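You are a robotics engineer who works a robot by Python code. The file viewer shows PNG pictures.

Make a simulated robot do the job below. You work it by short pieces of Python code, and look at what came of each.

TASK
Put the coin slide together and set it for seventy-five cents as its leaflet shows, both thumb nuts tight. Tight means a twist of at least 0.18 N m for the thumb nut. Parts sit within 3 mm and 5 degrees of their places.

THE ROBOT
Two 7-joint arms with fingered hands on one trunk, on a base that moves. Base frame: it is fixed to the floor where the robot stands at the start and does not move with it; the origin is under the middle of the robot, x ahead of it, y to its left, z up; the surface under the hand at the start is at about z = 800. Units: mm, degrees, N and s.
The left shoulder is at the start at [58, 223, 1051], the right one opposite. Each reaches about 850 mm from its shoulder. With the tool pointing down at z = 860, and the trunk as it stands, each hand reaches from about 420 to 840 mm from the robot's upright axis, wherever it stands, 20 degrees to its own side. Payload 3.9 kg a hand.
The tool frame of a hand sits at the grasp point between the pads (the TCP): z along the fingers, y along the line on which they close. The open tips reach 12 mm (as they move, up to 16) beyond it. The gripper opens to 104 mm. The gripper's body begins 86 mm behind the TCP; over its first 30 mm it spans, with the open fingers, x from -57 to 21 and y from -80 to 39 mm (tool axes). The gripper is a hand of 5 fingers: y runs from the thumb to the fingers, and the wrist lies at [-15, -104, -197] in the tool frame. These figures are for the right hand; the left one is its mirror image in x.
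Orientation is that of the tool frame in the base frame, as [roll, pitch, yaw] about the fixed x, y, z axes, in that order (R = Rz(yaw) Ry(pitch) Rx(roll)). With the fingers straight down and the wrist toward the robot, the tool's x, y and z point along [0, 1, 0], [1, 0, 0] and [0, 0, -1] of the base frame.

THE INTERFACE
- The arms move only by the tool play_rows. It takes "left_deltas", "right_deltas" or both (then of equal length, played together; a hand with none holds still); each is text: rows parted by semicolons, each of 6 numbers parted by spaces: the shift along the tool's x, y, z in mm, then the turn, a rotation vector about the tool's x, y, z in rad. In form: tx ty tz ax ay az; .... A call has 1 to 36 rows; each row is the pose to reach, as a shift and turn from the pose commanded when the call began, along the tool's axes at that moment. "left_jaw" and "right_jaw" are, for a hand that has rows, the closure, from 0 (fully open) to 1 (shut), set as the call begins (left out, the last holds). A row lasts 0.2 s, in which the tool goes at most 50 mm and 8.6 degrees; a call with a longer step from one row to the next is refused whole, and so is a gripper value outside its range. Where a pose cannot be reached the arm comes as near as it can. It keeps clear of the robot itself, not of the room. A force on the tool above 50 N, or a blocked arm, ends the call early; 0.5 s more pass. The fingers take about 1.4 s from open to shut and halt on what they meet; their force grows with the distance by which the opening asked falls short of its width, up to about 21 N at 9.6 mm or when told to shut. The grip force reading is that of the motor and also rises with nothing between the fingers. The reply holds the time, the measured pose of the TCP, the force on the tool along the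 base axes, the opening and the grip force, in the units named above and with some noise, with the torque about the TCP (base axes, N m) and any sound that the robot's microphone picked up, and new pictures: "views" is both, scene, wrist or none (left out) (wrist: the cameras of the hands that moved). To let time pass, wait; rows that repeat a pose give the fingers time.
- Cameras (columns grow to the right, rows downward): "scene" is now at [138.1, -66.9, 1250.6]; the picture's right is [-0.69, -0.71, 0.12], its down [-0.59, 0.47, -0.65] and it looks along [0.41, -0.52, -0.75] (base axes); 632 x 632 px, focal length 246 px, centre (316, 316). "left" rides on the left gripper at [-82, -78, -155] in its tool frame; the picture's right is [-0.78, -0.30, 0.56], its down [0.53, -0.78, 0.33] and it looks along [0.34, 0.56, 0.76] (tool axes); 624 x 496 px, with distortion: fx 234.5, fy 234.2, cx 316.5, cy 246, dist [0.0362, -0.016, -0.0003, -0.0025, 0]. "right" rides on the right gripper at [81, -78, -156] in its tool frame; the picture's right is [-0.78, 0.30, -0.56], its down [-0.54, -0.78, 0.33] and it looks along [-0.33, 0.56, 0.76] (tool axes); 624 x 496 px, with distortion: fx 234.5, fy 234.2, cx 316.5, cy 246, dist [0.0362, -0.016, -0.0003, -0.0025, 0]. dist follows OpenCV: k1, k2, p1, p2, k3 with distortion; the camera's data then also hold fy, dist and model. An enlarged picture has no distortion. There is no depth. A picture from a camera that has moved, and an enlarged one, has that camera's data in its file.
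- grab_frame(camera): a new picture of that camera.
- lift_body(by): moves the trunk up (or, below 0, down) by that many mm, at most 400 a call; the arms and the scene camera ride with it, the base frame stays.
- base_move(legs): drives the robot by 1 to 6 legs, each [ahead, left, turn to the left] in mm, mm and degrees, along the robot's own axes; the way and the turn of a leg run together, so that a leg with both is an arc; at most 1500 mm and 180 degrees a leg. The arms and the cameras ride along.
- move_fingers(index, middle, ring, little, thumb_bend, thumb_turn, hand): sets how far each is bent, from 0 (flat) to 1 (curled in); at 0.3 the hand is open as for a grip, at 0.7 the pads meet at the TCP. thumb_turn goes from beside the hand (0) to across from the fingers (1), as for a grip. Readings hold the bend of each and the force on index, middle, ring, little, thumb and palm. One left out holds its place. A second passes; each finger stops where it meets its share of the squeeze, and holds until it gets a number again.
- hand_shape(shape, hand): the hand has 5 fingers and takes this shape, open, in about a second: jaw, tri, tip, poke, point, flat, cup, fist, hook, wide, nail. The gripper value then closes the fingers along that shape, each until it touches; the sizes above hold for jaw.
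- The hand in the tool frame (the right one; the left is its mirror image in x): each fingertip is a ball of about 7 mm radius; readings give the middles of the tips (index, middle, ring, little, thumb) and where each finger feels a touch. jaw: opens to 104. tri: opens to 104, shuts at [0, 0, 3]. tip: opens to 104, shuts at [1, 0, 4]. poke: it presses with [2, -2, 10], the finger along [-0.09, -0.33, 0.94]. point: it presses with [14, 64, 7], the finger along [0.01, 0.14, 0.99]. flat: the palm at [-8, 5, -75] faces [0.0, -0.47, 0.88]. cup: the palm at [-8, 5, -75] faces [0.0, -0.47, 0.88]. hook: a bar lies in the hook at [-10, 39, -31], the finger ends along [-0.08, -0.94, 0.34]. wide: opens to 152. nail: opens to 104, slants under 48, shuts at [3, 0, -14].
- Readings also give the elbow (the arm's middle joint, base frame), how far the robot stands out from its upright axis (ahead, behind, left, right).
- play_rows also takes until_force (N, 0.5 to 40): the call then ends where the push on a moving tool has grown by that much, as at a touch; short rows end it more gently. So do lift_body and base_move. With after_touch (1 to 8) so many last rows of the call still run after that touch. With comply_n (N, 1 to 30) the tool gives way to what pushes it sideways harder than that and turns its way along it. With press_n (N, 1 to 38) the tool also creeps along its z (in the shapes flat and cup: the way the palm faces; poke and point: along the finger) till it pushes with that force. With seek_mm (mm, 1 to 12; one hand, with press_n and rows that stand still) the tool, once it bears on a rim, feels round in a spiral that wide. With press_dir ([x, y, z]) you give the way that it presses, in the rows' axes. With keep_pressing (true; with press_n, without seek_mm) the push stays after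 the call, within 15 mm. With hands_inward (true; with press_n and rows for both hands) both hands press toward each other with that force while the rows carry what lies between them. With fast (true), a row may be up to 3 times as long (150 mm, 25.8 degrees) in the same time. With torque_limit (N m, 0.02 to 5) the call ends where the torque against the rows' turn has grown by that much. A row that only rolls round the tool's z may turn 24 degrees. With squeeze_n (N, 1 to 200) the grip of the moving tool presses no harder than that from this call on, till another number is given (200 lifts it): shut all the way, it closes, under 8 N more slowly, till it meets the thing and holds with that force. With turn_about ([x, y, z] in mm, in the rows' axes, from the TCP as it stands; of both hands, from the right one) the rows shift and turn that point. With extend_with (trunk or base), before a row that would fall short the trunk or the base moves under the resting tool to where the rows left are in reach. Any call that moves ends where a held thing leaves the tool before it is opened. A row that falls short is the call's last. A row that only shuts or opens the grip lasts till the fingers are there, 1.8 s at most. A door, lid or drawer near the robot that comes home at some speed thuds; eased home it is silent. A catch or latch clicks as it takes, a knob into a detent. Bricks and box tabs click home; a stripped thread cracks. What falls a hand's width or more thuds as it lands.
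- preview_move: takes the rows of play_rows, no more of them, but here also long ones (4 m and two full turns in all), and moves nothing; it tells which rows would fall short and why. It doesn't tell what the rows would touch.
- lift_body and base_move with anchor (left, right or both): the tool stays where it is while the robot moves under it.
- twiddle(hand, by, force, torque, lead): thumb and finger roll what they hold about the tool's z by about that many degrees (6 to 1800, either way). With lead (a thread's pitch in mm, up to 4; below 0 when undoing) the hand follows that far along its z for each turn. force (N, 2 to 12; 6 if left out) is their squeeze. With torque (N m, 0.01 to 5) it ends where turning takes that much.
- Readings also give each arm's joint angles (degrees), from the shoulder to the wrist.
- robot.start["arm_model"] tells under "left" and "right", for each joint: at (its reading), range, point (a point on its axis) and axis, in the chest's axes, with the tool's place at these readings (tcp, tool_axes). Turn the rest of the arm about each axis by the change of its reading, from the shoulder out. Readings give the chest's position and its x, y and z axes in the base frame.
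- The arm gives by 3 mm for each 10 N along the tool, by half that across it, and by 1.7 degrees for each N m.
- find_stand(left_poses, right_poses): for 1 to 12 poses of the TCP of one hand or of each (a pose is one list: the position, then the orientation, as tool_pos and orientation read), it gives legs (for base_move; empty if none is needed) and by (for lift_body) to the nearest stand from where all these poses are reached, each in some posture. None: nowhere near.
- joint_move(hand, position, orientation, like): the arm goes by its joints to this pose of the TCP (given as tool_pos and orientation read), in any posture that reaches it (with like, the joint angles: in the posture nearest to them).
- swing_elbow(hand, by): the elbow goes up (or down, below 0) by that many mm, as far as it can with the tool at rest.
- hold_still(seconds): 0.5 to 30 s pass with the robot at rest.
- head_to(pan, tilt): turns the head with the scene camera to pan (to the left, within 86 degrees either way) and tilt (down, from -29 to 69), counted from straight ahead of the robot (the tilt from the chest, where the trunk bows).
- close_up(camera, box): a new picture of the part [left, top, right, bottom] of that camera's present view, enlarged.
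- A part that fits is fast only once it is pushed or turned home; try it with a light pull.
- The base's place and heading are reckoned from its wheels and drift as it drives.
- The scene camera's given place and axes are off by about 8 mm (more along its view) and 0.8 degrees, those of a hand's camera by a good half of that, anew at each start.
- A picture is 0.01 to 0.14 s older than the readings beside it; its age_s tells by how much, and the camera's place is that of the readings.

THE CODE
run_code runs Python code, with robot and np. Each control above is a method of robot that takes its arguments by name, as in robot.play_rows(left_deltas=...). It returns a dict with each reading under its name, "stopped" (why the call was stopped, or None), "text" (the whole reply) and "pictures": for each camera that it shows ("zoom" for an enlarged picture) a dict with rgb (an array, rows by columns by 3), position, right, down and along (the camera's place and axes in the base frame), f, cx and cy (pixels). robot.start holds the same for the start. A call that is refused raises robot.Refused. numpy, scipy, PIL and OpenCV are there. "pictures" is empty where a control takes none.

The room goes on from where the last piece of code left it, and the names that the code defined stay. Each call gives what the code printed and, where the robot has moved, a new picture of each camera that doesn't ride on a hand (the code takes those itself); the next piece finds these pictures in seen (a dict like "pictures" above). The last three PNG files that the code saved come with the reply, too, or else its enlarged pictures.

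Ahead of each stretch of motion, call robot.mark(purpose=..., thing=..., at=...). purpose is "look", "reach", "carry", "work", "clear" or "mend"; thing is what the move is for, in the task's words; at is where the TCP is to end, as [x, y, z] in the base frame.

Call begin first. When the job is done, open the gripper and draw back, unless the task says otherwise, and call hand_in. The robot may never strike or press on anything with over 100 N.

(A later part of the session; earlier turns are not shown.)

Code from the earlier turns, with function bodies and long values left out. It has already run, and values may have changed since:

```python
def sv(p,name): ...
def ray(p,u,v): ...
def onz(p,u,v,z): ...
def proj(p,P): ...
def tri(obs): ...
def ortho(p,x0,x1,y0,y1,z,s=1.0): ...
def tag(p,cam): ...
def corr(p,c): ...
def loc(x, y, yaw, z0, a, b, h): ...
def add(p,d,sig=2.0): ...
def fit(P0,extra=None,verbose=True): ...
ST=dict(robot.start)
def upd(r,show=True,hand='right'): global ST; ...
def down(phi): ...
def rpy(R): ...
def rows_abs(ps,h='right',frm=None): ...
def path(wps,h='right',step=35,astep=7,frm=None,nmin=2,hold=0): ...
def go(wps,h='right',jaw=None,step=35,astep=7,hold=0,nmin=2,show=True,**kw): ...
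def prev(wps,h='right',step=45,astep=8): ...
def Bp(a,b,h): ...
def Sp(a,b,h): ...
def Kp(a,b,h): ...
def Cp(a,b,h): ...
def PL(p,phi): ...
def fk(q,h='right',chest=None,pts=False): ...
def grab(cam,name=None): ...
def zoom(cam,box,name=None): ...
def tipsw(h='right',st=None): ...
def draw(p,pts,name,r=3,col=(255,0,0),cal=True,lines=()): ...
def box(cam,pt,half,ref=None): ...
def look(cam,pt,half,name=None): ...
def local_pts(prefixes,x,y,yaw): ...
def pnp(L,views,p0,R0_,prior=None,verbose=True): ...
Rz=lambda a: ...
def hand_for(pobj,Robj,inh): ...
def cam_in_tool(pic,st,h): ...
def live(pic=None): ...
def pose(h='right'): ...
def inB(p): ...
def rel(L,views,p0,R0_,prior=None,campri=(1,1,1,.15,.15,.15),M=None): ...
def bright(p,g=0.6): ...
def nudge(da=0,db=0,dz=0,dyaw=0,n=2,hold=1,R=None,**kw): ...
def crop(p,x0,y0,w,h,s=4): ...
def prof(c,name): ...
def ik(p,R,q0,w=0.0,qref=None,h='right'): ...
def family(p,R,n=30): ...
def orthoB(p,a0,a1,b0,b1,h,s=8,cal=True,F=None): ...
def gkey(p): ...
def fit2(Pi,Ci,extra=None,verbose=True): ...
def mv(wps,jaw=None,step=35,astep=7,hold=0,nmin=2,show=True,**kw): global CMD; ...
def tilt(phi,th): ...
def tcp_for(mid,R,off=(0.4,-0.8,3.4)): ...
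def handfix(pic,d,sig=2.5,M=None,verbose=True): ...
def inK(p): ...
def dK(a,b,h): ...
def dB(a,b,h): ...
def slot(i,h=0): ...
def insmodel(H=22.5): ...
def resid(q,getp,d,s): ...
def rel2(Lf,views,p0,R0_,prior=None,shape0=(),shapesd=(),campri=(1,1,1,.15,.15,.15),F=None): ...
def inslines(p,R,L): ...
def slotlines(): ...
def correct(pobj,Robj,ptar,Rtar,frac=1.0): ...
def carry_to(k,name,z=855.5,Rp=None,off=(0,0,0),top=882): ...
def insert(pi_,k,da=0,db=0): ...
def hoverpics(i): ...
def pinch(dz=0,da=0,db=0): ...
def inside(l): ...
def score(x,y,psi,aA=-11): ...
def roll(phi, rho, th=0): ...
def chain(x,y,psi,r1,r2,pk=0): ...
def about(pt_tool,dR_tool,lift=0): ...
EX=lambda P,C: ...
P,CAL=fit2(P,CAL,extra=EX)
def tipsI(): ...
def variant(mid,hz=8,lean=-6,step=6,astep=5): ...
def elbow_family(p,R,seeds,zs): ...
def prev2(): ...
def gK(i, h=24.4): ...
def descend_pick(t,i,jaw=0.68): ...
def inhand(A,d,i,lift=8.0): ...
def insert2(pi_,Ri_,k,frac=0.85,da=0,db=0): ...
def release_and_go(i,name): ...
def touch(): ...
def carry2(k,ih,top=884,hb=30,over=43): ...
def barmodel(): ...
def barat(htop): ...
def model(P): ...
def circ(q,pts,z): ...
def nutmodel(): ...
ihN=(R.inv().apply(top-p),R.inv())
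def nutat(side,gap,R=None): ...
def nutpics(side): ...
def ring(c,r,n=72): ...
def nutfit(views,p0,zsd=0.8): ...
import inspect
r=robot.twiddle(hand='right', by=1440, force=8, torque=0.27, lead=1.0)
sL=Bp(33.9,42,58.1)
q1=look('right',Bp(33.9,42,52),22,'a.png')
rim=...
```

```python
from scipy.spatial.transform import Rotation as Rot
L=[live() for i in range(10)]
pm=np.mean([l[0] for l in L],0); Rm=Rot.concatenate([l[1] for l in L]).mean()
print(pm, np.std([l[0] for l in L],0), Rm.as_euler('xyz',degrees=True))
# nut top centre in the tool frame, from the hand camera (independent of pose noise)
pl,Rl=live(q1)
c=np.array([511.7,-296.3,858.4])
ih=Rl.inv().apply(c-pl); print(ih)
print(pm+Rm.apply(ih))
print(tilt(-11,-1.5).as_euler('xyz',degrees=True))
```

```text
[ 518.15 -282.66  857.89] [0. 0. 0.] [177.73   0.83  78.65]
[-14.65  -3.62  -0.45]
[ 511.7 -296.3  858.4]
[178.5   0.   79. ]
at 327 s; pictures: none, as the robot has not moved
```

```python
CMD=(pm.copy(),Rm)
tgt=np.array([511.7,-296.3,858.0])-down(-11).apply([0.24,-0.67,0])
robot.mark(purpose="mend", thing="left thumb nut", at=[float(x) for x in tgt])
r=mv([(tgt,down(-11))], step=6, jaw=0.66, until_force=4)
q1=look('right',Bp(33.9,42,52),30,'a.png')
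print(live(q1)[0], live(q1)[1].as_euler('xyz',degrees=True))
```

```text
t 328.3 stop: None | pos [511.6, -295.9, 857.5] ori [-179.8, 0.1, 78.9] F [1.0, 0.1, 0.3] T [0.02, -0.02, 0.01] w 35.5 gf 0.2 ff [0.0, 0.0, 0.0, 0.1, 0.1, 0.0]
   tips [[0.3, 24.2, 3.3], [-7.8, -4.0, -47.1], [-25.1, -7.5, -56.8], [-35.9, -8.5, -62.4], [0.3, -26.3, 2.8]] q [21.5, 21.0, -6.5, 104.1, 11.4, -86.2, 20.3]
    ["right joints allow a turn about the tool's z of: [180.0, -190.0]"]
   cmd [ 512.31 -296.66  858.  ] meas-cmd [-1.02  0.58 -0.9 ]
[ 510.99 -296.26  856.69] [-179.91    0.36   78.79]
at 328 s; pictures: scene, a.png
```

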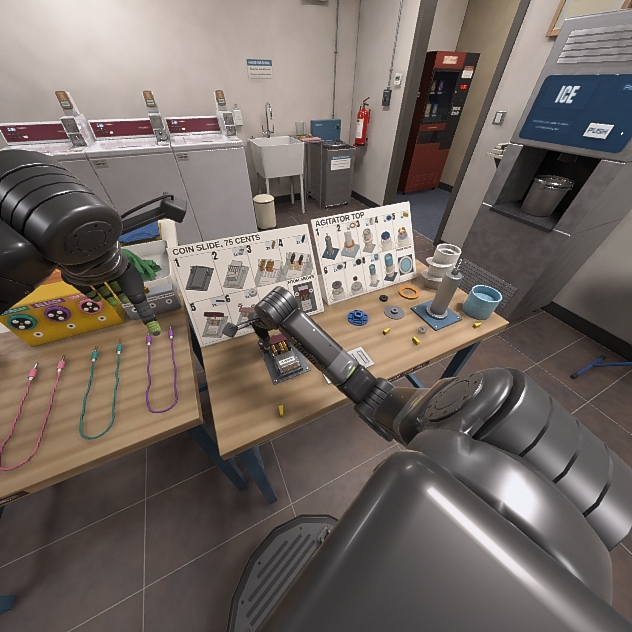

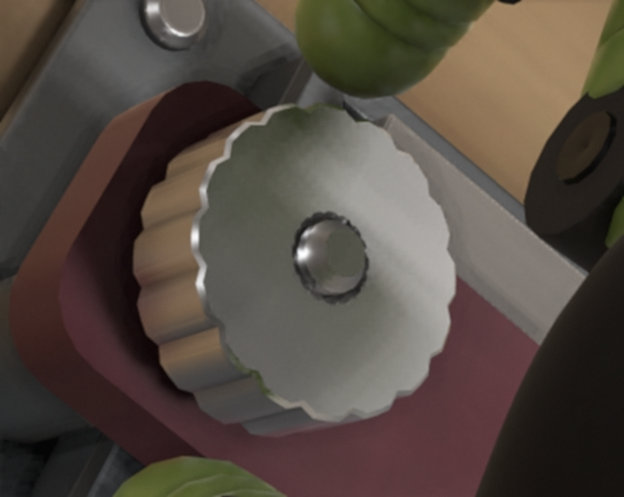

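```python
pl,Rl=live(q1)
for z in (858.4,):
    c=onz(q1,331,257,z); print(c, Rl.inv().apply(c-pl))
c=onz(q1,345,254,860.34); print(c, Rl.inv().apply(c-pl))
rim=np.array([[283,105],[331,104],[372,123],[410,158],[441,207],[456,265],[450,322],[426,374],[388,411],[339,422],[298,409],[254,378],[217,327],[194,265],[192,228],[200,187],[225,139],[253,116]],float)
for z in (859.5,858.4,857.5):
    cc=circ(q1,rim,z); print(z,cc, Rl.inv().apply(np.array([cc[0],cc[1],z])-pl))
print(proj(q1,np.array([Bp(33.9,42,h) for h in (58.1,57,56.3)])))
```

```text
[ 509.88 -295.8   858.4 ] [ 0.23 -1.18 -1.71]
[ 509.75 -295.79  860.34] [ 0.2  -1.31 -3.65]
859.5 [ 509.4  -294.89   12.05] [ 1.02 -1.83 -2.81]
858.4 [ 509.82 -295.57   12.13] [ 0.44 -1.28 -1.71]
857.5 [ 510.16 -296.13   12.21] [-0.03 -0.84 -0.81]
[[365.26 217.07]
 [357.14 219.85]
 [352.01 221.6 ]]
at 328 s; pictures: none, as the robot has not moved
```

```python
robot.mark(purpose="work", thing="left thumb nut", at=[float(x) for x in CMD[0]])
r=upd(robot.play_rows(right_deltas="0 0 0 0 0 0", right_jaw=1.0, squeeze_n=20))
T0=np.array(r['right_ft_torque'])
def turn(deg,step,about,**kw):
    n=int(np.ceil(abs(deg)/step))
    rows='; '.join('0 0 0 0 0 %.5f'%np.radians(deg*(i+1)/n) for i in range(n))
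    return upd(robot.play_rows(right_deltas=rows, turn_about=list(about), **kw))
r=turn(40,2.0,(0.23,-1.2,0),torque_limit=0.25)
print([l for l in r['text'].split('\n') if not l.startswith('left_')])
q1=look('right',Bp(33.9,42,52),30,'a.png')
```

```text
t 329.8 stop: None | pos [511.5, -292.8, 856.6] ori [-179.7, 0.1, 78.9] F [-2.3, 3.1, 0.2] T [0.0, 0.0, -0.03] w 23.7 gf 20.2 ff [14.1, 0.1, 0.0, 0.0, 17.2, 0.0]
   tips [[8.7, 14.3, 2.9], [-7.9, -4.1, -53.0], [-25.2, -6.2, -60.8], [-36.0, -7.8, -66.5], [-0.8, -16.2, 2.2]] q [21.4, 21.0, -6.6, 104.2, 11.4, -86.2, 20.3]
    ["right joints allow a turn about the tool's z of: [180.0, -190.0]"]
t 335.5 stop: stopped in row 19 (right hand): the held thing left the tool; the commanded pose is now the measured one | pos [521.6, -283.3, 857.1] ori [179.9, -1.6, 47.4] F [10.0, 7.3, -3.3] T [0.06, -0.06, 0.06] w 0.0 gf 20.0 ff [0.0, 0.0, 0.1, 0.1, 0.0, 0.0]
   tips [[1.9, 3.7, 4.3], [-8.8, -1.6, -59.0], [-26.2, -4.7, -65.6], [-37.4, -4.8, -69.5], [7.4, 2.3, 0.6]] q [25.6, 11.3, -10.1, 100.3, -12.7, -96.8, 46.8]
    ["right joints allow a turn about the tool's z of: [150.0, -220.0]", 'stopped in row 19 (right hand): the held thing left the tool; the commanded pose is now the measured one']
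['time_s: 335.5', 'right_tool_pos: [521.6, -283.3, 857.1]', 'right_orientation: [179.9, -1.6, 47.4]', 'right_wrist_force: [10.0, 7.3, -3.3]', 'right_ft_torque: [0.06, -0.06, 0.06]', 'right_gripper_width: 0.0', 'right_gripper_force: 20.0', 'right_shape: tip', 'right_bend: [0.71, 1.0, 1.0, 1.0, 0.73, 1.0]', 'right_finger forces: [0.0, 0.0, 0.1, 0.1, 0.0, 0.0]', 'right_fingertips: [[1.9, 3.7, 4.3], [-8.8, -1.6, -59.0], [-26.2, -4.7, -65.6], [-37.4, -4.8, -69.5], [7.4, 2.3, 0.6]]', 'right_joint angles: [25.6, 11.3, -10.1, 100.3, -12.7, -96.8, 46.8]', 'right_elbow: [167.4, -286.1, 912.6]', "right joints allow a turn about the tool's z of: [150.0, -220.0]", 'trunk travel left (down, up): [-313.0, 78.0]', 'robot x, y, heading: [-0.5, -2.1, -0.2]', 'stands out: [572.0, 358.0, 284.0, 345.0]', 'chest position: [-21.0, -1.2, 1198.5]', 'chest axes: [[0.9997, -0.0017, -0.0261], [0.0017, 1.0, 0.0008], [0.026, -0.0008, 0.9997]]', 'head pan, tilt: [-44.7, 42.1]', 'stopped in row 19 (right hand): the held thing left the tool; the commanded pose is now the measured one']
at 336 s; pictures: scene, a.png
```

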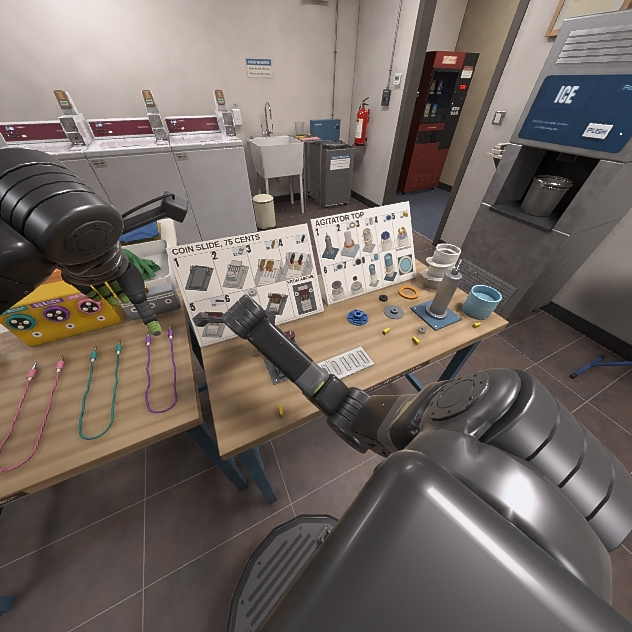

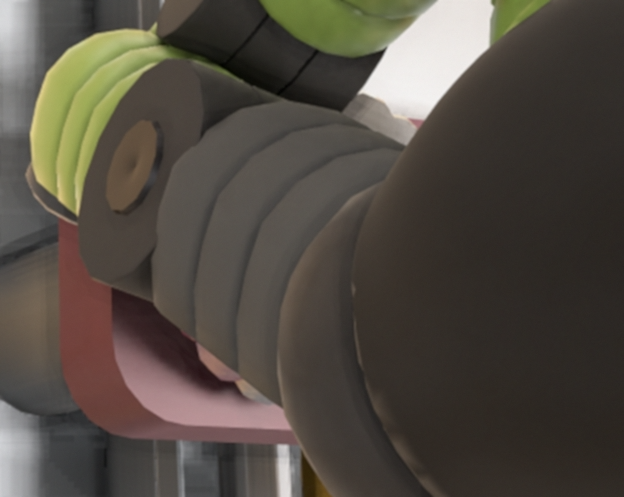

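```python
pl,Rl=live()
CMD=(pl.copy(),Rl)
NL=np.array([510.8,-296.2,858.4])
xt=Rl.apply([1,0,0])
robot.mark(purpose="mend", thing="left thumb nut", at=[510.8,-296.2,884.0])
r=mv([(pl+xt*5+[0,0,1],Rl),(pl+xt*4+[0,0,16],down(-36)),(np.array([NL[0]+2,NL[1]+3,884]),down(-20))], step=12)
r=upd(robot.hand_shape(shape='tri',hand='right'))
q1=look('right',Bp(33.9,42,52),30,'a.png')
q2=look('scene',Bp(0,0,30),90,'b.png')
```

```text
t 337.4 stop: None | pos [510.9, -296.3, 883.7] ori [-179.9, 0.5, 69.4] F [-0.5, -0.4, -0.4] T [0.0, 0.0, -0.01] w 0.0 gf 20.6 ff [0.0, 0.0, 0.0, 0.0, 0.1, 0.0]
   tips [[1.7, 3.3, 2.7], [-8.8, -1.6, -59.0], [-26.2, -4.7, -65.6], [-37.4, -4.8, -69.5], [7.9, 2.5, 0.1]] q [24.8, 20.0, -8.2, 106.4, 5.3, -94.2, 28.9]
    ["right joints allow a turn about the tool's z of: [170.0, -210.0]"]
   cmd [ 512.8 -293.2  884. ] meas-cmd [-1.16 -3.09  0.54]
t 338.3 stop: None | pos [510.9, -296.2, 883.8] ori [-179.9, 0.5, 69.4] F [-0.1, 0.3, 0.2] T [-0.02, 0.03, 0.01] w 98.0 gf 0.1 ff [0.0, 0.0, 0.1, 0.1, 0.0, 0.1]
   tips [[8.4, 52.3, 4.7], [-10.1, 55.5, 5.0], [-25.5, -6.6, -58.6], [-36.1, -7.3, -64.7], [0.5, -55.9, 2.8]] q [24.9, 20.0, -8.2, 106.4, 5.3, -94.2, 28.9]
at 338 s; pictures: scene, a.png, b.png
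```

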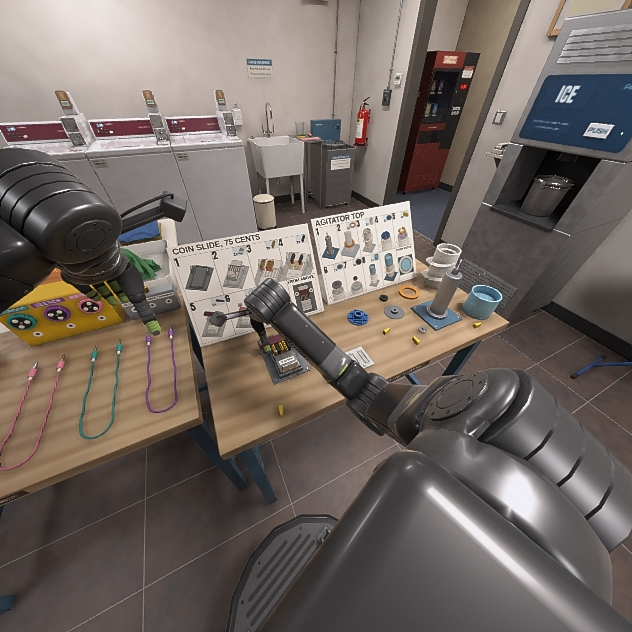

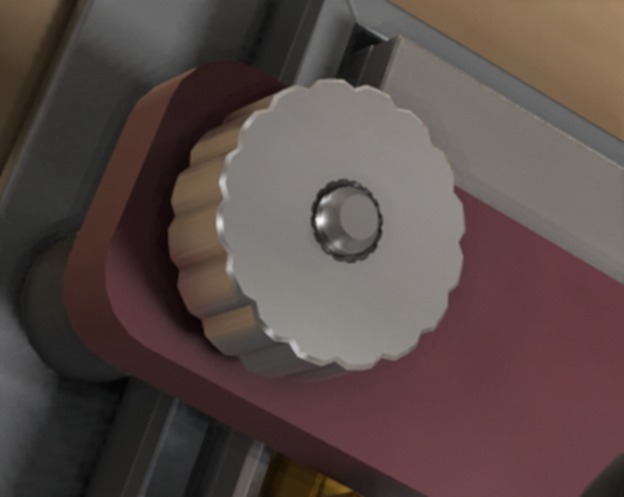

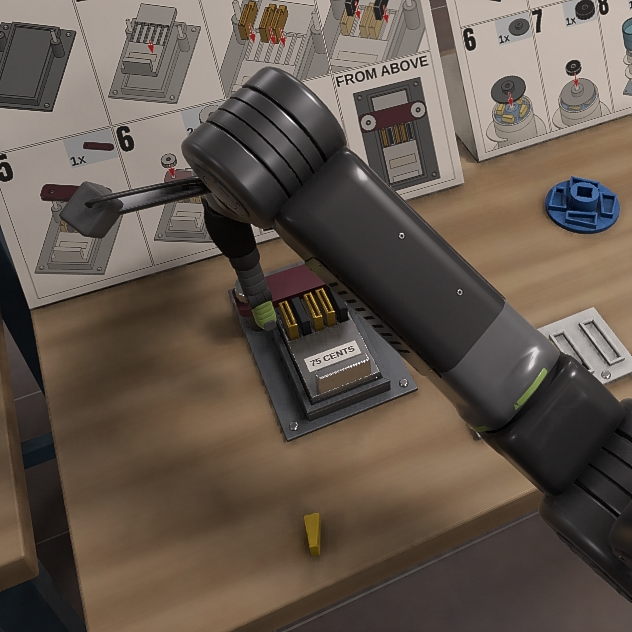

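```python
pl,Rl=live(q1)
c=onz(q1,347,221,858.4); ih=Rl.inv().apply(c-pl); print(c,ih,pl)
CMD=(pl.copy(),Rl)
Rg=down(-8)
tgt=c-Rg.apply([-0.3,0,-0.6])
robot.mark(purpose="reach", thing="left thumb nut", at=[float(x) for x in tgt])
r=mv([(tgt+[0,0,17],down(-12)),(tgt+[0,0,8],Rg),(tgt,Rg)], step=5, jaw=0.6, until_force=4)
q1=look('right',Bp(33.9,42,52),30,'a.png')
print(live(q1)[0], live(q1)[1].as_euler('xyz',degrees=True))
```

```text
[ 513.7  -297.33  858.4 ] [-0.38  1.69 27.05] [ 512.38 -296.13  885.44]
t 340.4 stop: None | pos [512.2, -294.8, 855.3] ori [-179.5, 0.1, 82.1] F [0.1, -0.3, -0.4] T [0.01, -0.02, -0.02] w 43.1 gf 0.1 ff [0.0, 0.0, 0.1, 0.0, 0.0, 0.0]
   tips [[8.6, 27.9, 4.1], [-8.5, 27.9, 2.7], [-25.2, -6.0, -54.4], [-36.1, -8.2, -61.9], [0.4, -28.6, 2.6]] q [21.8, 22.9, -7.2, 103.6, 15.0, -85.0, 18.6]
    ["right joints allow a turn about the tool's z of: [180.0, -190.0]"]
   cmd [ 513.75 -297.03  857.8 ] meas-cmd [-0.95  2.06 -1.95]
[ 513.39 -295.14  856.4 ] [-179.67    0.17   81.94]
at 340 s; pictures: scene, a.png
```

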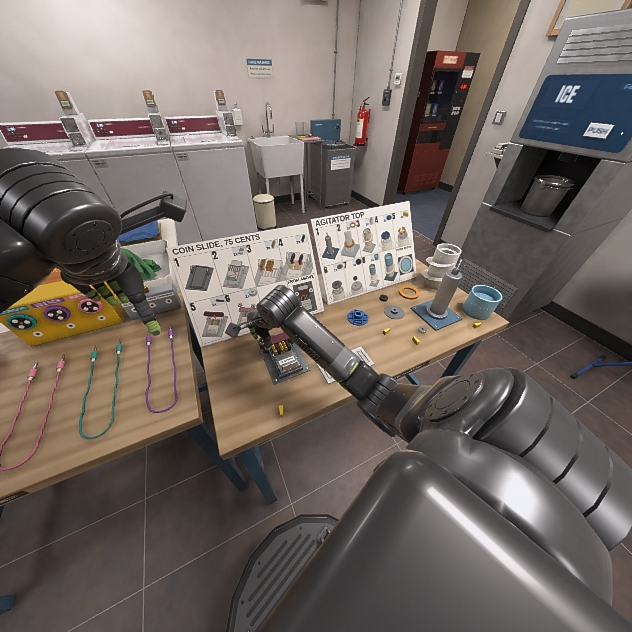

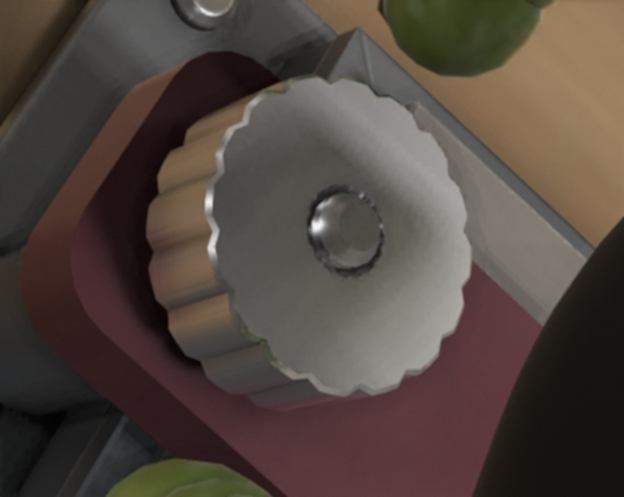

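```python
def inhand(q,u,v,zt):
    pl,Rl=live(q)
    a=Rl.inv().apply(onz(q,u,v,850.)-pl); b=Rl.inv().apply(onz(q,u,v,870.)-pl)
    t=(zt-a[2])/(b[2]-a[2]); return a+t*(b-a)
for zt in (-1,-2,-3): print(inhand(q1,346,231,zt))
pl,Rl=live(q1)
rim=np.array([[298,77],[345,79],[388,98],[425,133],[455,182],[470,238],[465,296],[441,349],[403,385],[355,395],[312,382],[268,350],[233,299],[208,238],[206,203],[214,160],[240,112],[268,88]],float)
for z in (859.5,858.4,857.5):
    cc=circ(q1,rim,z); print(z,cc, Rl.inv().apply(np.array([cc[0],cc[1],z])-pl))
```

```text
[-1.53 -0.55 -1.  ]
[-0.99 -1.04 -2.  ]
[-0.46 -1.54 -3.  ]
859.5 [ 511.73 -295.04   12.03] [-0.14 -1.68 -3.09]
858.4 [ 512.18 -295.7    12.12] [-0.73 -1.14 -1.99]
857.5 [ 512.54 -296.24   12.19] [-1.21 -0.69 -1.09]
at 340 s; pictures: none, as the robot has not moved
```

```python
robot.mark(purpose="work", thing="left thumb nut", at=[float(x) for x in CMD[0]])
r=mv([(CMD[0]+CMD[1].apply([-0.7,-0.7,-0.6]),CMD[1])], jaw=1.0, squeeze_n=14, hold=4)
print(r['right_touch'], r.get('right_mean force'))
q1=look('right',Bp(33.9,42,52),30,'a.png')
```

```text
t 343.0 stop: None | pos [512.0, -295.3, 855.8] ori [-179.7, -0.1, 82.1] F [1.6, 0.7, -0.4] T [-0.01, -0.02, 0.06] w 18.3 gf 14.4 ff [7.1, 5.6, 0.0, 0.0, 11.8, 0.0]
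   tips [[8.2, 13.6, 3.9], [-9.4, 16.0, 2.9], [-25.1, -5.9, -64.7], [-36.2, -6.2, -69.7], [-0.4, -17.9, 2.8]] q [21.6, 23.0, -7.1, 103.8, 15.2, -85.0, 18.5]
    ["right joints allow a turn about the tool's z of: [180.0, -190.0]"]
   cmd [ 512.96 -297.63  858.4 ] meas-cmd [-0.46  1.99 -2.39]
[[6.1, 9.6, 3.9], [-6.7, 11.4, 2.5], None, None, [0.3, -11.6, 2.6]] [0.9, 0.59, 0.13]
at 343 s; pictures: scene, a.png
```

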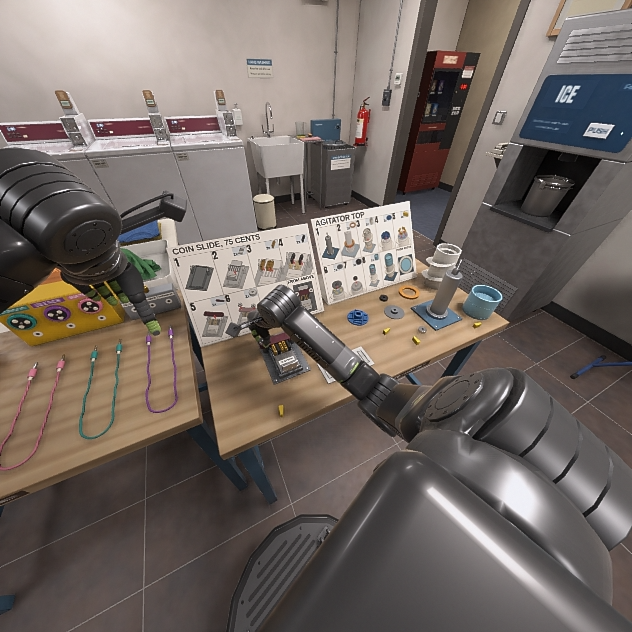

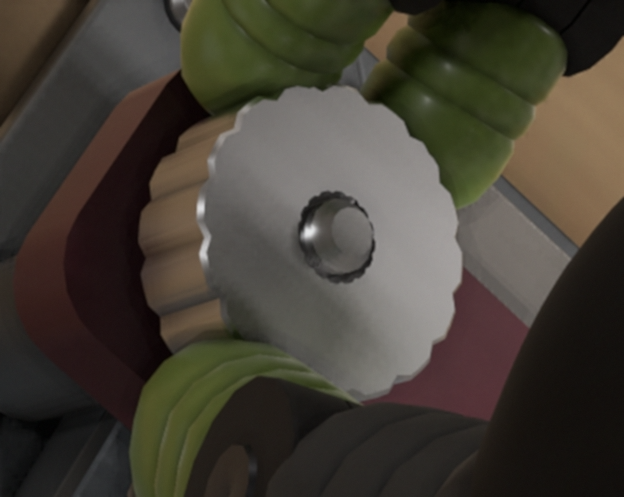

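```python
qa=q1
r=turn(30,2.0,(-0.8,-0.4,0),torque_limit=0.25)
print(r['right_touch'], r.get('right_mean force'))
print([l for l in r['text'].split('\n') if 'sound' in l.lower() or 'stop' in l.lower()])
q1=look('right',Bp(33.9,42,52),30,'a.png')
```

```text
t 347.7 stop: None | pos [513.5, -293.3, 856.3] ori [-179.9, -0.4, 53.1] F [6.9, 6.3, -0.3] T [0.0, -0.05, 0.2] w 18.6 gf 14.1 ff [9.9, 8.8, 0.1, 0.0, 10.9, 0.0]
   tips [[8.6, 12.7, 3.1], [-8.0, 16.5, 4.0], [-25.2, -5.2, -65.2], [-36.5, -5.9, -69.9], [0.6, -17.0, 2.7]] q [24.0, 14.2, -9.0, 102.4, -8.0, -95.4, 41.5]
    ["right joints allow a turn about the tool's z of: [150.0, -220.0]"]
[[5.2, 10.7, 2.8], [-7.5, 12.3, 3.2], None, None, [-0.8, -11.3, 1.7]] None
[]
at 348 s; pictures: scene, a.png
```

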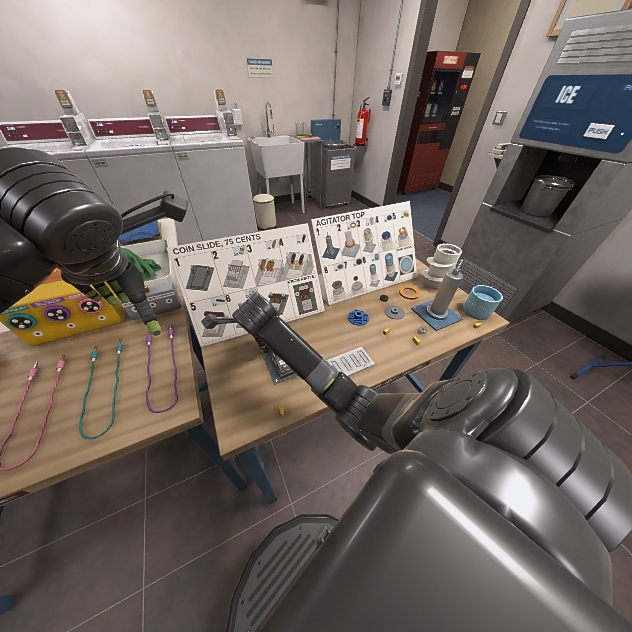

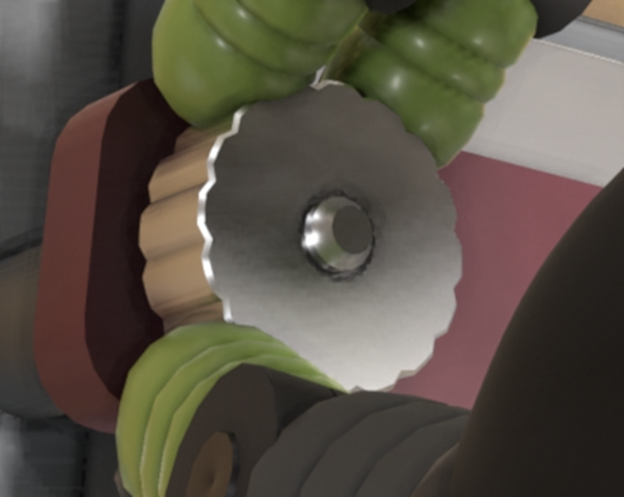

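```python
def setcmd(deg,about,shift=np.zeros(3)):
    global CMD
    R0=CMD[1]; R1=R0*Rot.from_rotvec([0,0,np.radians(deg)])
    CMD=(CMD[0]+R0.apply(shift)+R0.apply(about)-R1.apply(about),R1)
setcmd(30,np.array([-0.8,-0.4,0]))
def turn2(deg,step,about,shift,hold=0,**kw):
    n=int(np.ceil(abs(deg)/step)); s=CMD[1].inv().apply(shift)
    rw=[(s*min(1,(i+1)/max(1,n*0.6)),np.radians(deg*(i+1)/n)) for i in range(n)]
    rw+= [rw[-1]]*hold
    rows='; '.join('%.3f %.3f %.3f 0 0 %.5f'%(a[0],a[1],a[2],b) for a,b in rw)
    r=upd(robot.play_rows(right_deltas=rows, turn_about=list(about), **kw))
    print('   touch',r['right_touch'],'meanF',r.get('right_mean force'),[l for l in r['text'].split('\n') if 'sound' in l.lower() or 'heard' in l.lower()])
    if not r['stopped']: setcmd(deg,np.array(about),s)
    return r
qb=q1
r=turn2(10,1.5,(-0.8,-0.4,0),np.array([1.6,1.6,0]),torque_limit=0.10)
q1=look('right',Bp(33.9,42,52),30,'a.png')
```

```text
t 349.3 stop: None | pos [515.2, -292.9, 856.2] ori [-179.9, 0.1, 42.9] F [5.6, 4.1, 0.4] T [0.03, -0.05, 0.11] w 18.6 gf 14.0 ff [7.9, 8.4, 0.0, 0.0, 8.9, 0.1]
   tips [[9.2, 11.9, 2.8], [-9.9, 16.9, 4.2], [-25.2, -5.2, -65.2], [-36.5, -5.9, -69.9], [2.4, -16.1, 1.9]] q [26.0, 11.1, -9.7, 99.6, -15.4, -99.5, 48.7]
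    ["right joints allow a turn about the tool's z of: [140.0, -230.0]"]
   touch [[5.2, 8.6, 3.7], [-8.2, 12.8, 4.1], None, None, [1.3, -10.9, 1.7]] meanF None []
at 349 s; pictures: scene, a.png
```

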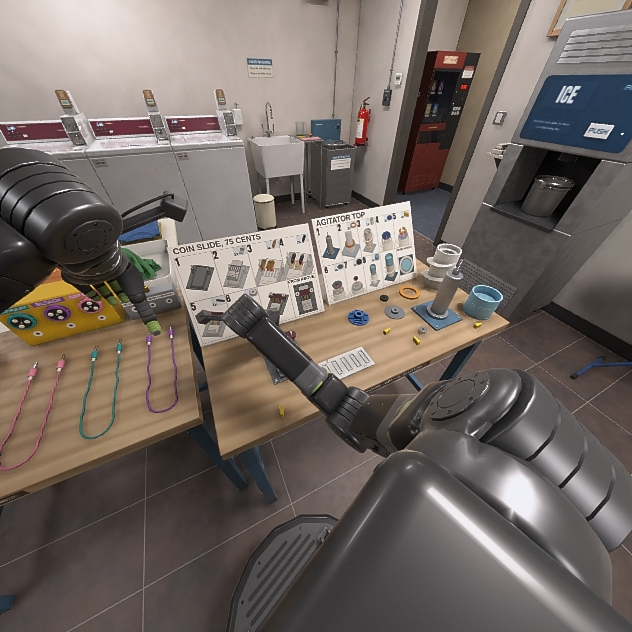

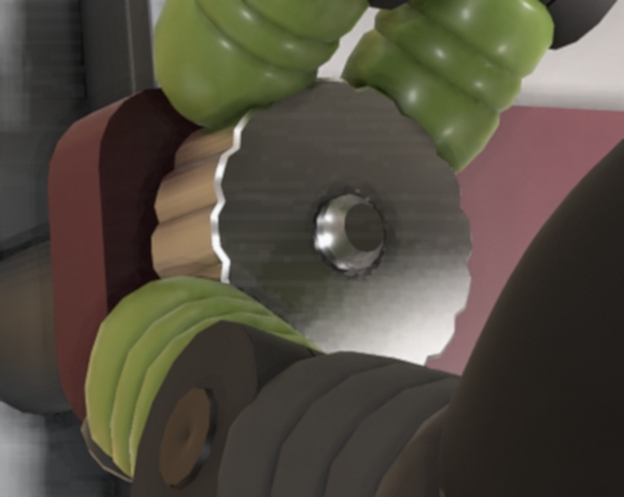

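```python
import cv2
from PIL import Image
def rect(q,hole,z=858.4,half=16,n=400):
    c=onz(q,hole[0],hole[1],z)
    g=np.linspace(-half,half,n)
    X,Y=np.meshgrid(g,g)
    pts=np.stack([c[0]-Y.ravel(),c[1]-X.ravel(),np.full(n*n,z)],1)
    uv=proj(q,pts).astype(np.float32)
    return cv2.remap(np.ascontiguousarray(q['rgb']),uv[:,0].reshape(n,n),uv[:,1].reshape(n,n),cv2.INTER_CUBIC)
ims=[rect(qa,(337,237)),rect(qb,(338,235)),rect(q1,(349,234))]
Image.fromarray(np.hstack(ims)).save('a.png')
pol=[cv2.warpPolar(i,(200,1080),(199.5,199.5),200,cv2.WARP_POLAR_LINEAR)[:,120:190].transpose(1,0,2) for i in ims]
Image.fromarray(np.vstack([cv2.resize(p,(1080,140)) for p in pol])).save('b.png')
```

```text
at 349 s; pictures: a.png, b.png
```

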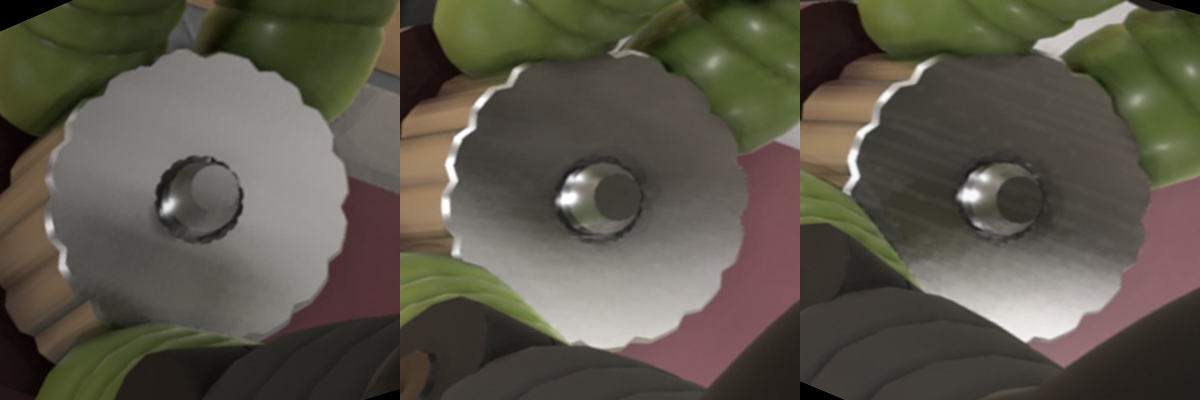

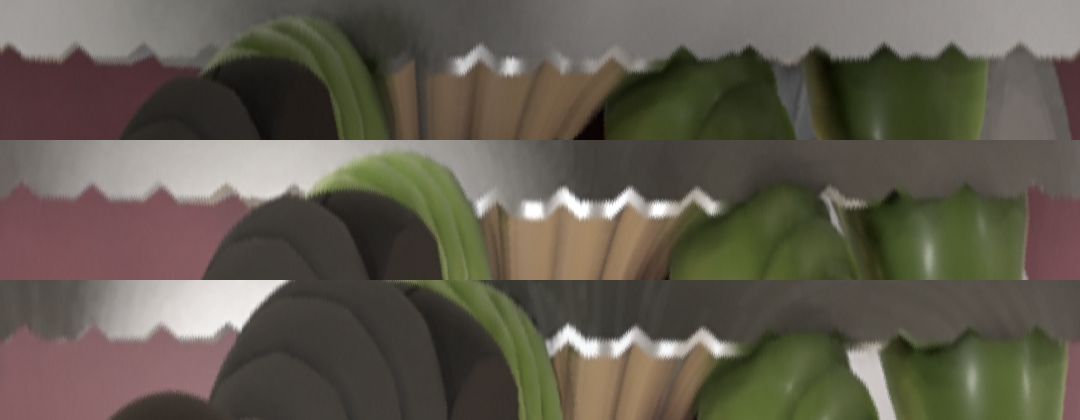

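```python
G1=np.array([512.96,-297.63,858.4])+Rg.apply([-2.4,0.2,0])
robot.mark(purpose="work", thing="left thumb nut", at=[float(x) for x in G1])
ps=[CMD]+path([(G1,Rg)],'right',35,7,frm=CMD,nmin=2,hold=0)
r=upd(robot.play_rows(right_deltas=rows_abs(ps,frm=CMD),right_jaw=0.62)); CMD=(G1,Rg)
r=upd(robot.play_rows(right_deltas="0 0 0 0 0 0", right_jaw=1.0, squeeze_n=200))
def cen(pts):
    a=np.array(pts,float)[:,:2]
    A=2*(a[1:]-a[0]); b=(a[1:]**2).sum(1)-(a[0]**2).sum()
    c=np.linalg.solve(A,b); return np.r_[c,np.linalg.norm(a[0]-c)]
def rep(r):
    t=r['right_touch']; f=r['right_fingertips']
    try: print('   centre by touch',cen([t[0],t[1],t[4]]),'by tips',cen([f[0],f[1],f[4]]))
    except Exception as e: print(t)
rep(r)
qc=look('right',Bp(33.9,42,52),30,'a.png')
```

```text
t 352.9 stop: None | pos [512.4, -297.6, 857.3] ori [-179.8, -0.3, 82.3] F [-0.2, -0.2, -0.1] T [-0.02, -0.01, 0.01] w 39.9 gf 0.1 ff [0.0, 0.1, 0.1, 0.0, 0.0, 0.1]
   tips [[9.0, 27.2, 4.7], [-9.2, 26.7, 4.5], [-24.8, -6.8, -55.3], [-36.6, -8.0, -61.7], [0.7, -27.9, 3.6]] q [21.3, 22.5, -5.9, 103.9, 15.3, -85.0, 17.4]
    ["right joints allow a turn about the tool's z of: [180.0, -190.0]"]
t 354.6 stop: None | pos [512.7, -297.7, 857.1] ori [-179.8, -0.3, 82.1] F [1.4, 0.0, -0.1] T [-0.01, -0.05, -0.04] w 17.7 gf 20.5 ff [9.0, 7.8, 0.1, 0.1, 16.1, 0.1]
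   tips [[9.1, 15.3, 3.7], [-9.8, 14.3, 2.6], [-25.5, -7.0, -61.0], [-35.2, -7.3, -66.7], [-0.3, -16.8, 2.8]] q [21.2, 22.5, -5.9, 104.0, 15.3, -84.9, 17.6]
    ["right joints allow a turn about the tool's z of: [180.0, -190.0]"]
   centre by touch [ 0.12  0.4  13.1 ] by tips [ 0.41  0.42 17.23]
at 355 s; pictures: scene, a.png
```

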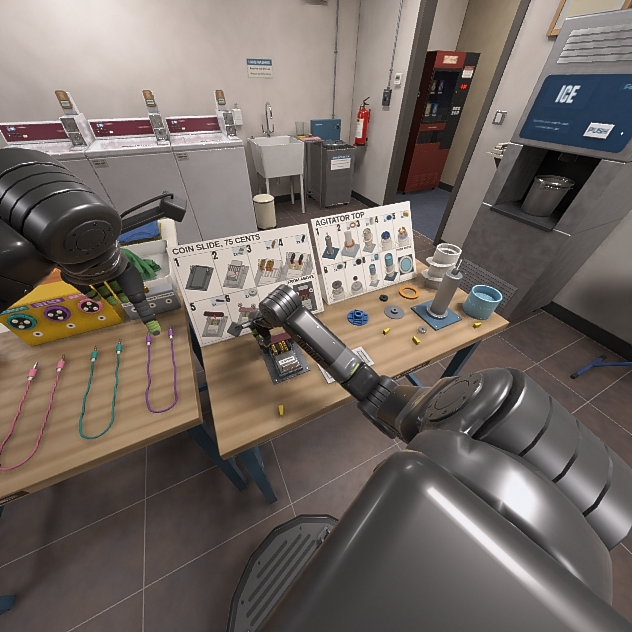

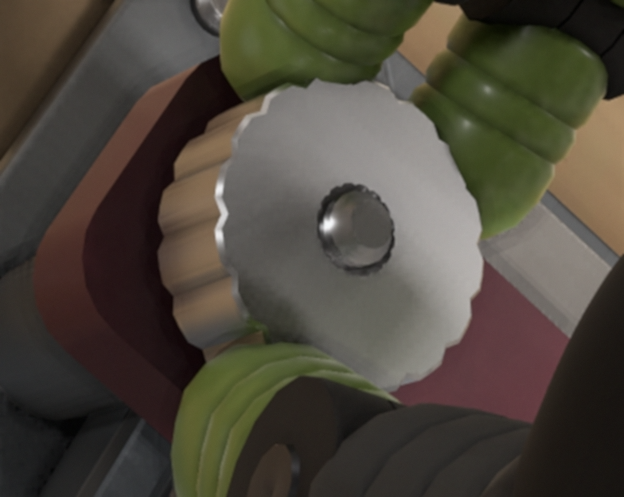

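```python
r=turn2(18,1.5,(0.2,0.4,0),Rg.apply([-0.4,0,0]),torque_limit=0.28)
rep(r)
qd=look('right',Bp(33.9,42,52),30,'a.png')
```

```text
t 358.2 stop: None | pos [512.7, -297.4, 857.4] ori [-179.6, -0.4, 64.7] F [1.6, 3.0, 0.3] T [0.02, -0.01, 0.2] w 16.0 gf 21.0 ff [15.7, 8.8, 0.0, 0.0, 18.6, 0.0]
   tips [[10.1, 14.8, 4.5], [-9.8, 14.0, 3.6], [-26.3, -4.7, -65.2], [-36.9, -7.2, -70.2], [-1.7, -17.1, 1.9]] q [22.3, 17.3, -7.1, 104.0, 0.7, -91.0, 31.7]
    ["right joints allow a turn about the tool's z of: [170.0, -210.0]"]
   touch [[7.0, 12.5, 4.2], [-5.6, 10.9, 4.2], None, None, [-1.1, -12.4, 1.9]] meanF None []
   centre by touch [ 2.15  0.31 13.12] by tips [ 0.72  0.14 17.41]
at 358 s; pictures: scene, a.png
```

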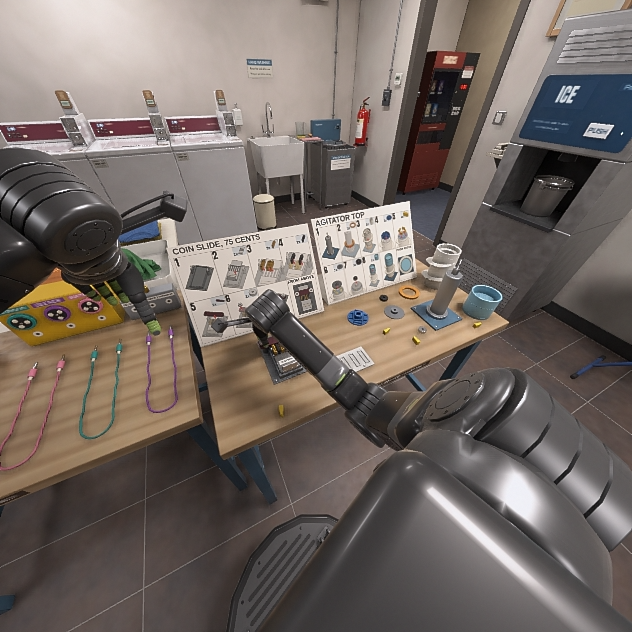

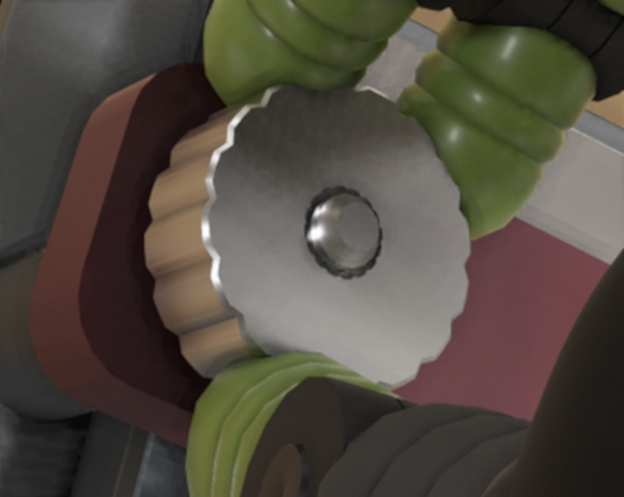

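```python
def phases(lst):
    ims=[rect(q,h) for q,h in lst]
    pol=[cv2.warpPolar(i,(200,1080),(199.5,199.5),200,cv2.WARP_POLAR_LINEAR)[:,120:190].transpose(1,0,2) for i in ims]
    Image.fromarray(np.vstack([cv2.resize(p,(1080,140)) for p in pol])).save('b.png')
phases([(q1,(349,234)),(qc,(356,229)),(qd,(343,232))])
```

```text
at 358 s; pictures: b.png
```

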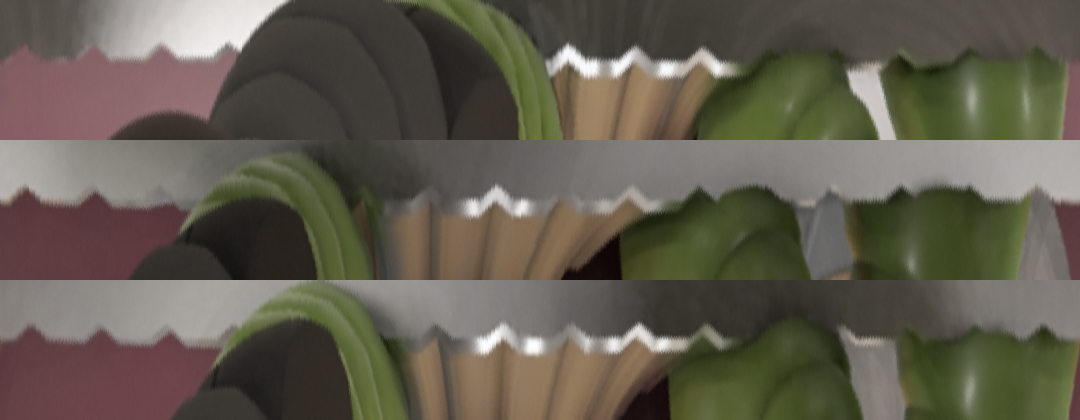

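```python
r=turn2(10,1.25,(0.5,0.3,0),CMD[1].apply([0.3,0,0]),torque_limit=0.13)
rep(r)
qe=look('right',Bp(33.9,42,52),30,'a.png')
```

```text
t 360.3 stop: None | pos [509.8, -299.6, 857.1] ori [-179.8, 0.2, 54.5] F [-2.2, -2.7, 0.4] T [-0.02, -0.02, 0.15] w 15.2 gf 21.1 ff [13.6, 5.3, 0.0, 0.0, 20.2, 0.1]
   tips [[9.0, 15.8, 4.2], [-9.3, 12.2, 3.3], [-26.3, -4.7, -65.2], [-36.9, -7.2, -70.2], [-1.0, -17.6, 1.8]] q [23.6, 14.4, -8.0, 102.7, -7.5, -95.1, 39.2]
    ["right joints allow a turn about the tool's z of: [160.0, -220.0]"]
   touch [[7.4, 11.8, 3.9], [-6.6, 7.8, 3.1], None, None, [-0.5, -11.9, 2.1]] meanF None []
   centre by touch [ 3.19  0.04 12.49] by tips [ 2.7  -0.51 17.48]
at 360 s; pictures: scene, a.png
```

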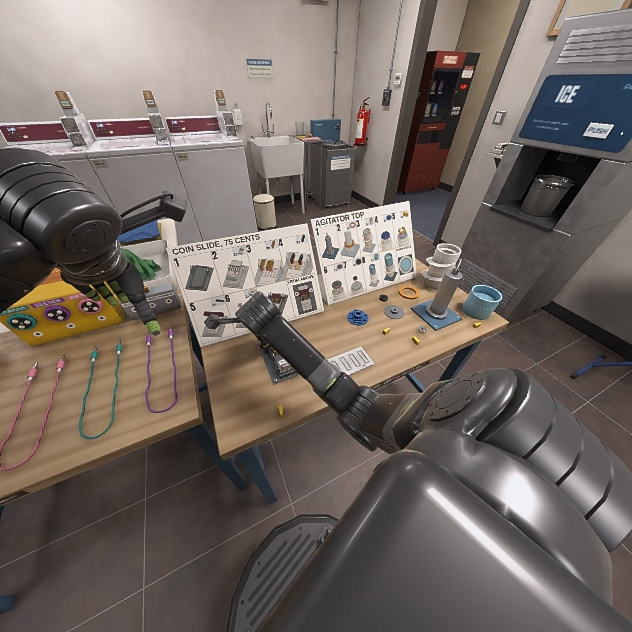

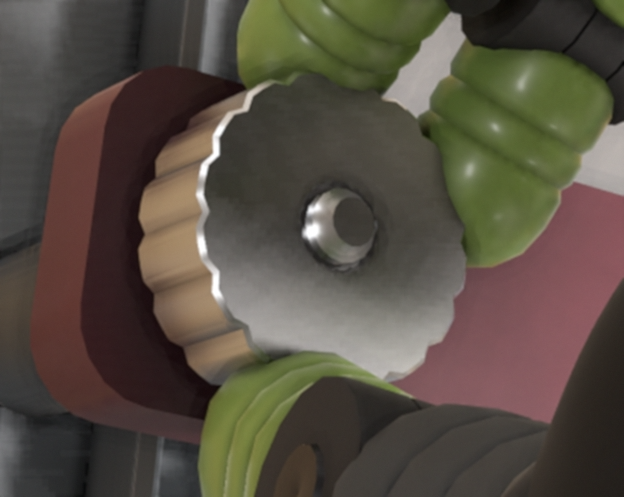

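```python
phases([(qc,(356,229)),(qd,(343,232)),(qe,(339,228))])
g=robot.grab_frame(camera='right'); print([k for k in g.keys()]); print(g.get('right_ft_torque'))
print(g['text'][:600])
```

```text
['stopped', 'text', 'taken', 'pictures']
None
taken
at 360 s; pictures: b.png
```

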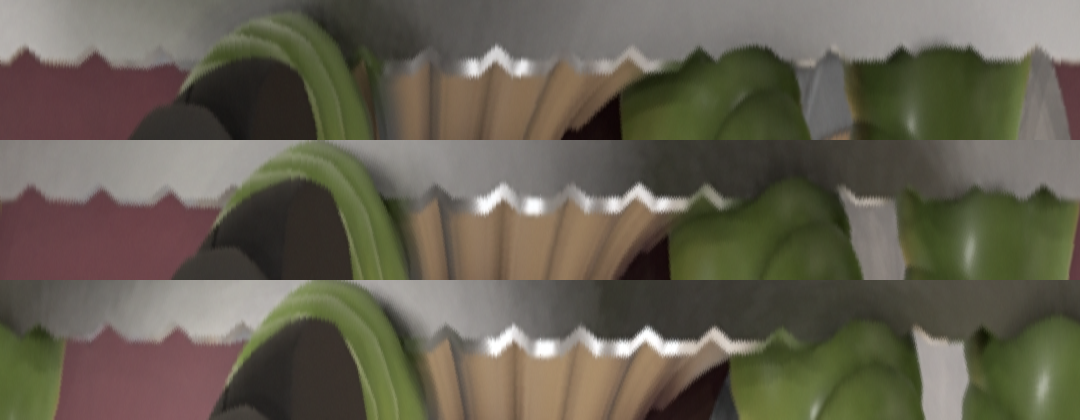

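```python
for nm,q,h in (('qa',qa,(337,237)),('qb',qb,(338,235)),('q1',q1,(349,234)),('qc',qc,(356,229)),('qd',qd,(343,232)),('qe',qe,(339,228))):
    print(nm,inhand(q,h[0],h[1],-1.5), live(q)[0], live(q)[1].as_euler('xyz',degrees=True))
print(CMD[0],CMD[1].as_euler('xyz',degrees=True), ST['robot x, y, heading'])
```

```text
qa [-0.39 -0.87 -1.5 ] [ 512.99 -295.97  856.22] [-179.67    0.11   82.04]
qb [-2.44 -0.51 -1.5 ] [ 514.84 -293.38  856.89] [-179.88   -0.24   52.98]
q1 [-3.61 -0.71 -1.5 ] [ 516.11 -293.8   857.28] [-179.87    0.03   42.77]
qc [ 1.94 -0.51 -1.5 ] [ 512.75 -298.72  857.44] [-179.87   -0.27   82.03]
qd [ 2.06 -0.85 -1.5 ] [ 512.27 -298.21  856.88] [-179.76   -0.35   64.62]
qe [ 4.32 -1.3  -1.5 ] [ 511.49 -300.27  857.16] [-179.83    0.34   54.31]
[ 512.83 -299.93  858.4 ] [180.   0.  54.] [-0.2, -1.8, -0.1]
at 360 s; pictures: none, as the robot has not moved
```

```python
robot.mark(purpose="work", thing="left thumb nut", at=[float(x) for x in G1])
ps=[CMD]+path([(G1,Rg)],'right',35,7,frm=CMD,nmin=2,hold=0)
r=upd(robot.play_rows(right_deltas=rows_abs(ps,frm=CMD),right_jaw=0.64)); CMD=(G1,Rg)
r=upd(robot.play_rows(right_deltas="0 0 0 0 0 0", right_jaw=1.0)); rep(r)
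qf=look('right',Bp(33.9,42,52),30,'c.png')
r=turn2(21,3.5,(0.2,0.4,0),Rg.apply([-0.1,0,0]),torque_limit=0.23)
rep(r)
qg=look('right',Bp(33.9,42,52),30,'a.png')
```

```text
t 362.9 stop: None | pos [510.6, -298.7, 856.4] ori [-179.7, 0.1, 82.0] F [0.2, 0.2, 0.3] T [0.03, -0.01, -0.02] w 38.7 gf 0.1 ff [0.0, 0.1, 0.1, 0.1, 0.0, 0.0]
   tips [[8.8, 25.7, 4.0], [-9.3, 26.1, 3.8], [-25.0, -6.6, -55.2], [-35.5, -7.7, -62.0], [0.9, -27.6, 2.6]] q [21.4, 23.1, -6.4, 103.8, 15.4, -85.0, 17.8]
    ["right joints allow a turn about the tool's z of: [180.0, -190.0]"]
t 364.4 stop: None | pos [511.0, -298.7, 856.0] ori [-179.7, 0.0, 81.9] F [0.8, -0.7, -1.0] T [0.0, -0.04, 0.0] w 16.0 gf 14.3 ff [8.7, 5.3, 0.1, 0.1, 12.8, 0.0]
   tips [[9.6, 16.5, 3.4], [-8.6, 13.2, 3.5], [-24.7, -7.3, -59.7], [-36.1, -7.6, -65.3], [-1.0, -16.7, 3.1]] q [21.3, 23.1, -6.3, 103.8, 15.4, -84.9, 17.9]
    ["right joints allow a turn about the tool's z of: [180.0, -190.0]"]
   centre by touch [ 2.64  0.54 12.75] by tips [ 3.14  0.27 17.47]
t 366.8 stop: None | pos [511.8, -298.3, 855.0] ori [-179.7, 0.0, 61.6] F [-2.0, -1.8, -0.3] T [0.02, -0.06, 0.21] w 12.5 gf 21.2 ff [15.8, 9.0, 0.0, 0.0, 22.0, 0.0]
   tips [[10.6, 14.3, 4.0], [-10.6, 11.4, 2.6], [-24.9, -5.0, -65.9], [-36.8, -4.7, -70.3], [-3.0, -16.4, 3.1]] q [22.7, 16.8, -7.8, 103.5, -1.6, -92.2, 34.5]
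    ["right joints allow a turn about the tool's z of: [160.0, -210.0]"]
   touch [[8.4, 12.8, 4.2], [-5.5, 10.0, 3.0], None, None, [-1.9, -12.5, 3.4]] meanF None []
   centre by touch [ 3.76 -0.06 13.67] by tips [ 1.78 -0.15 16.93]
at 367 s; pictures: scene, c.png, a.png
```

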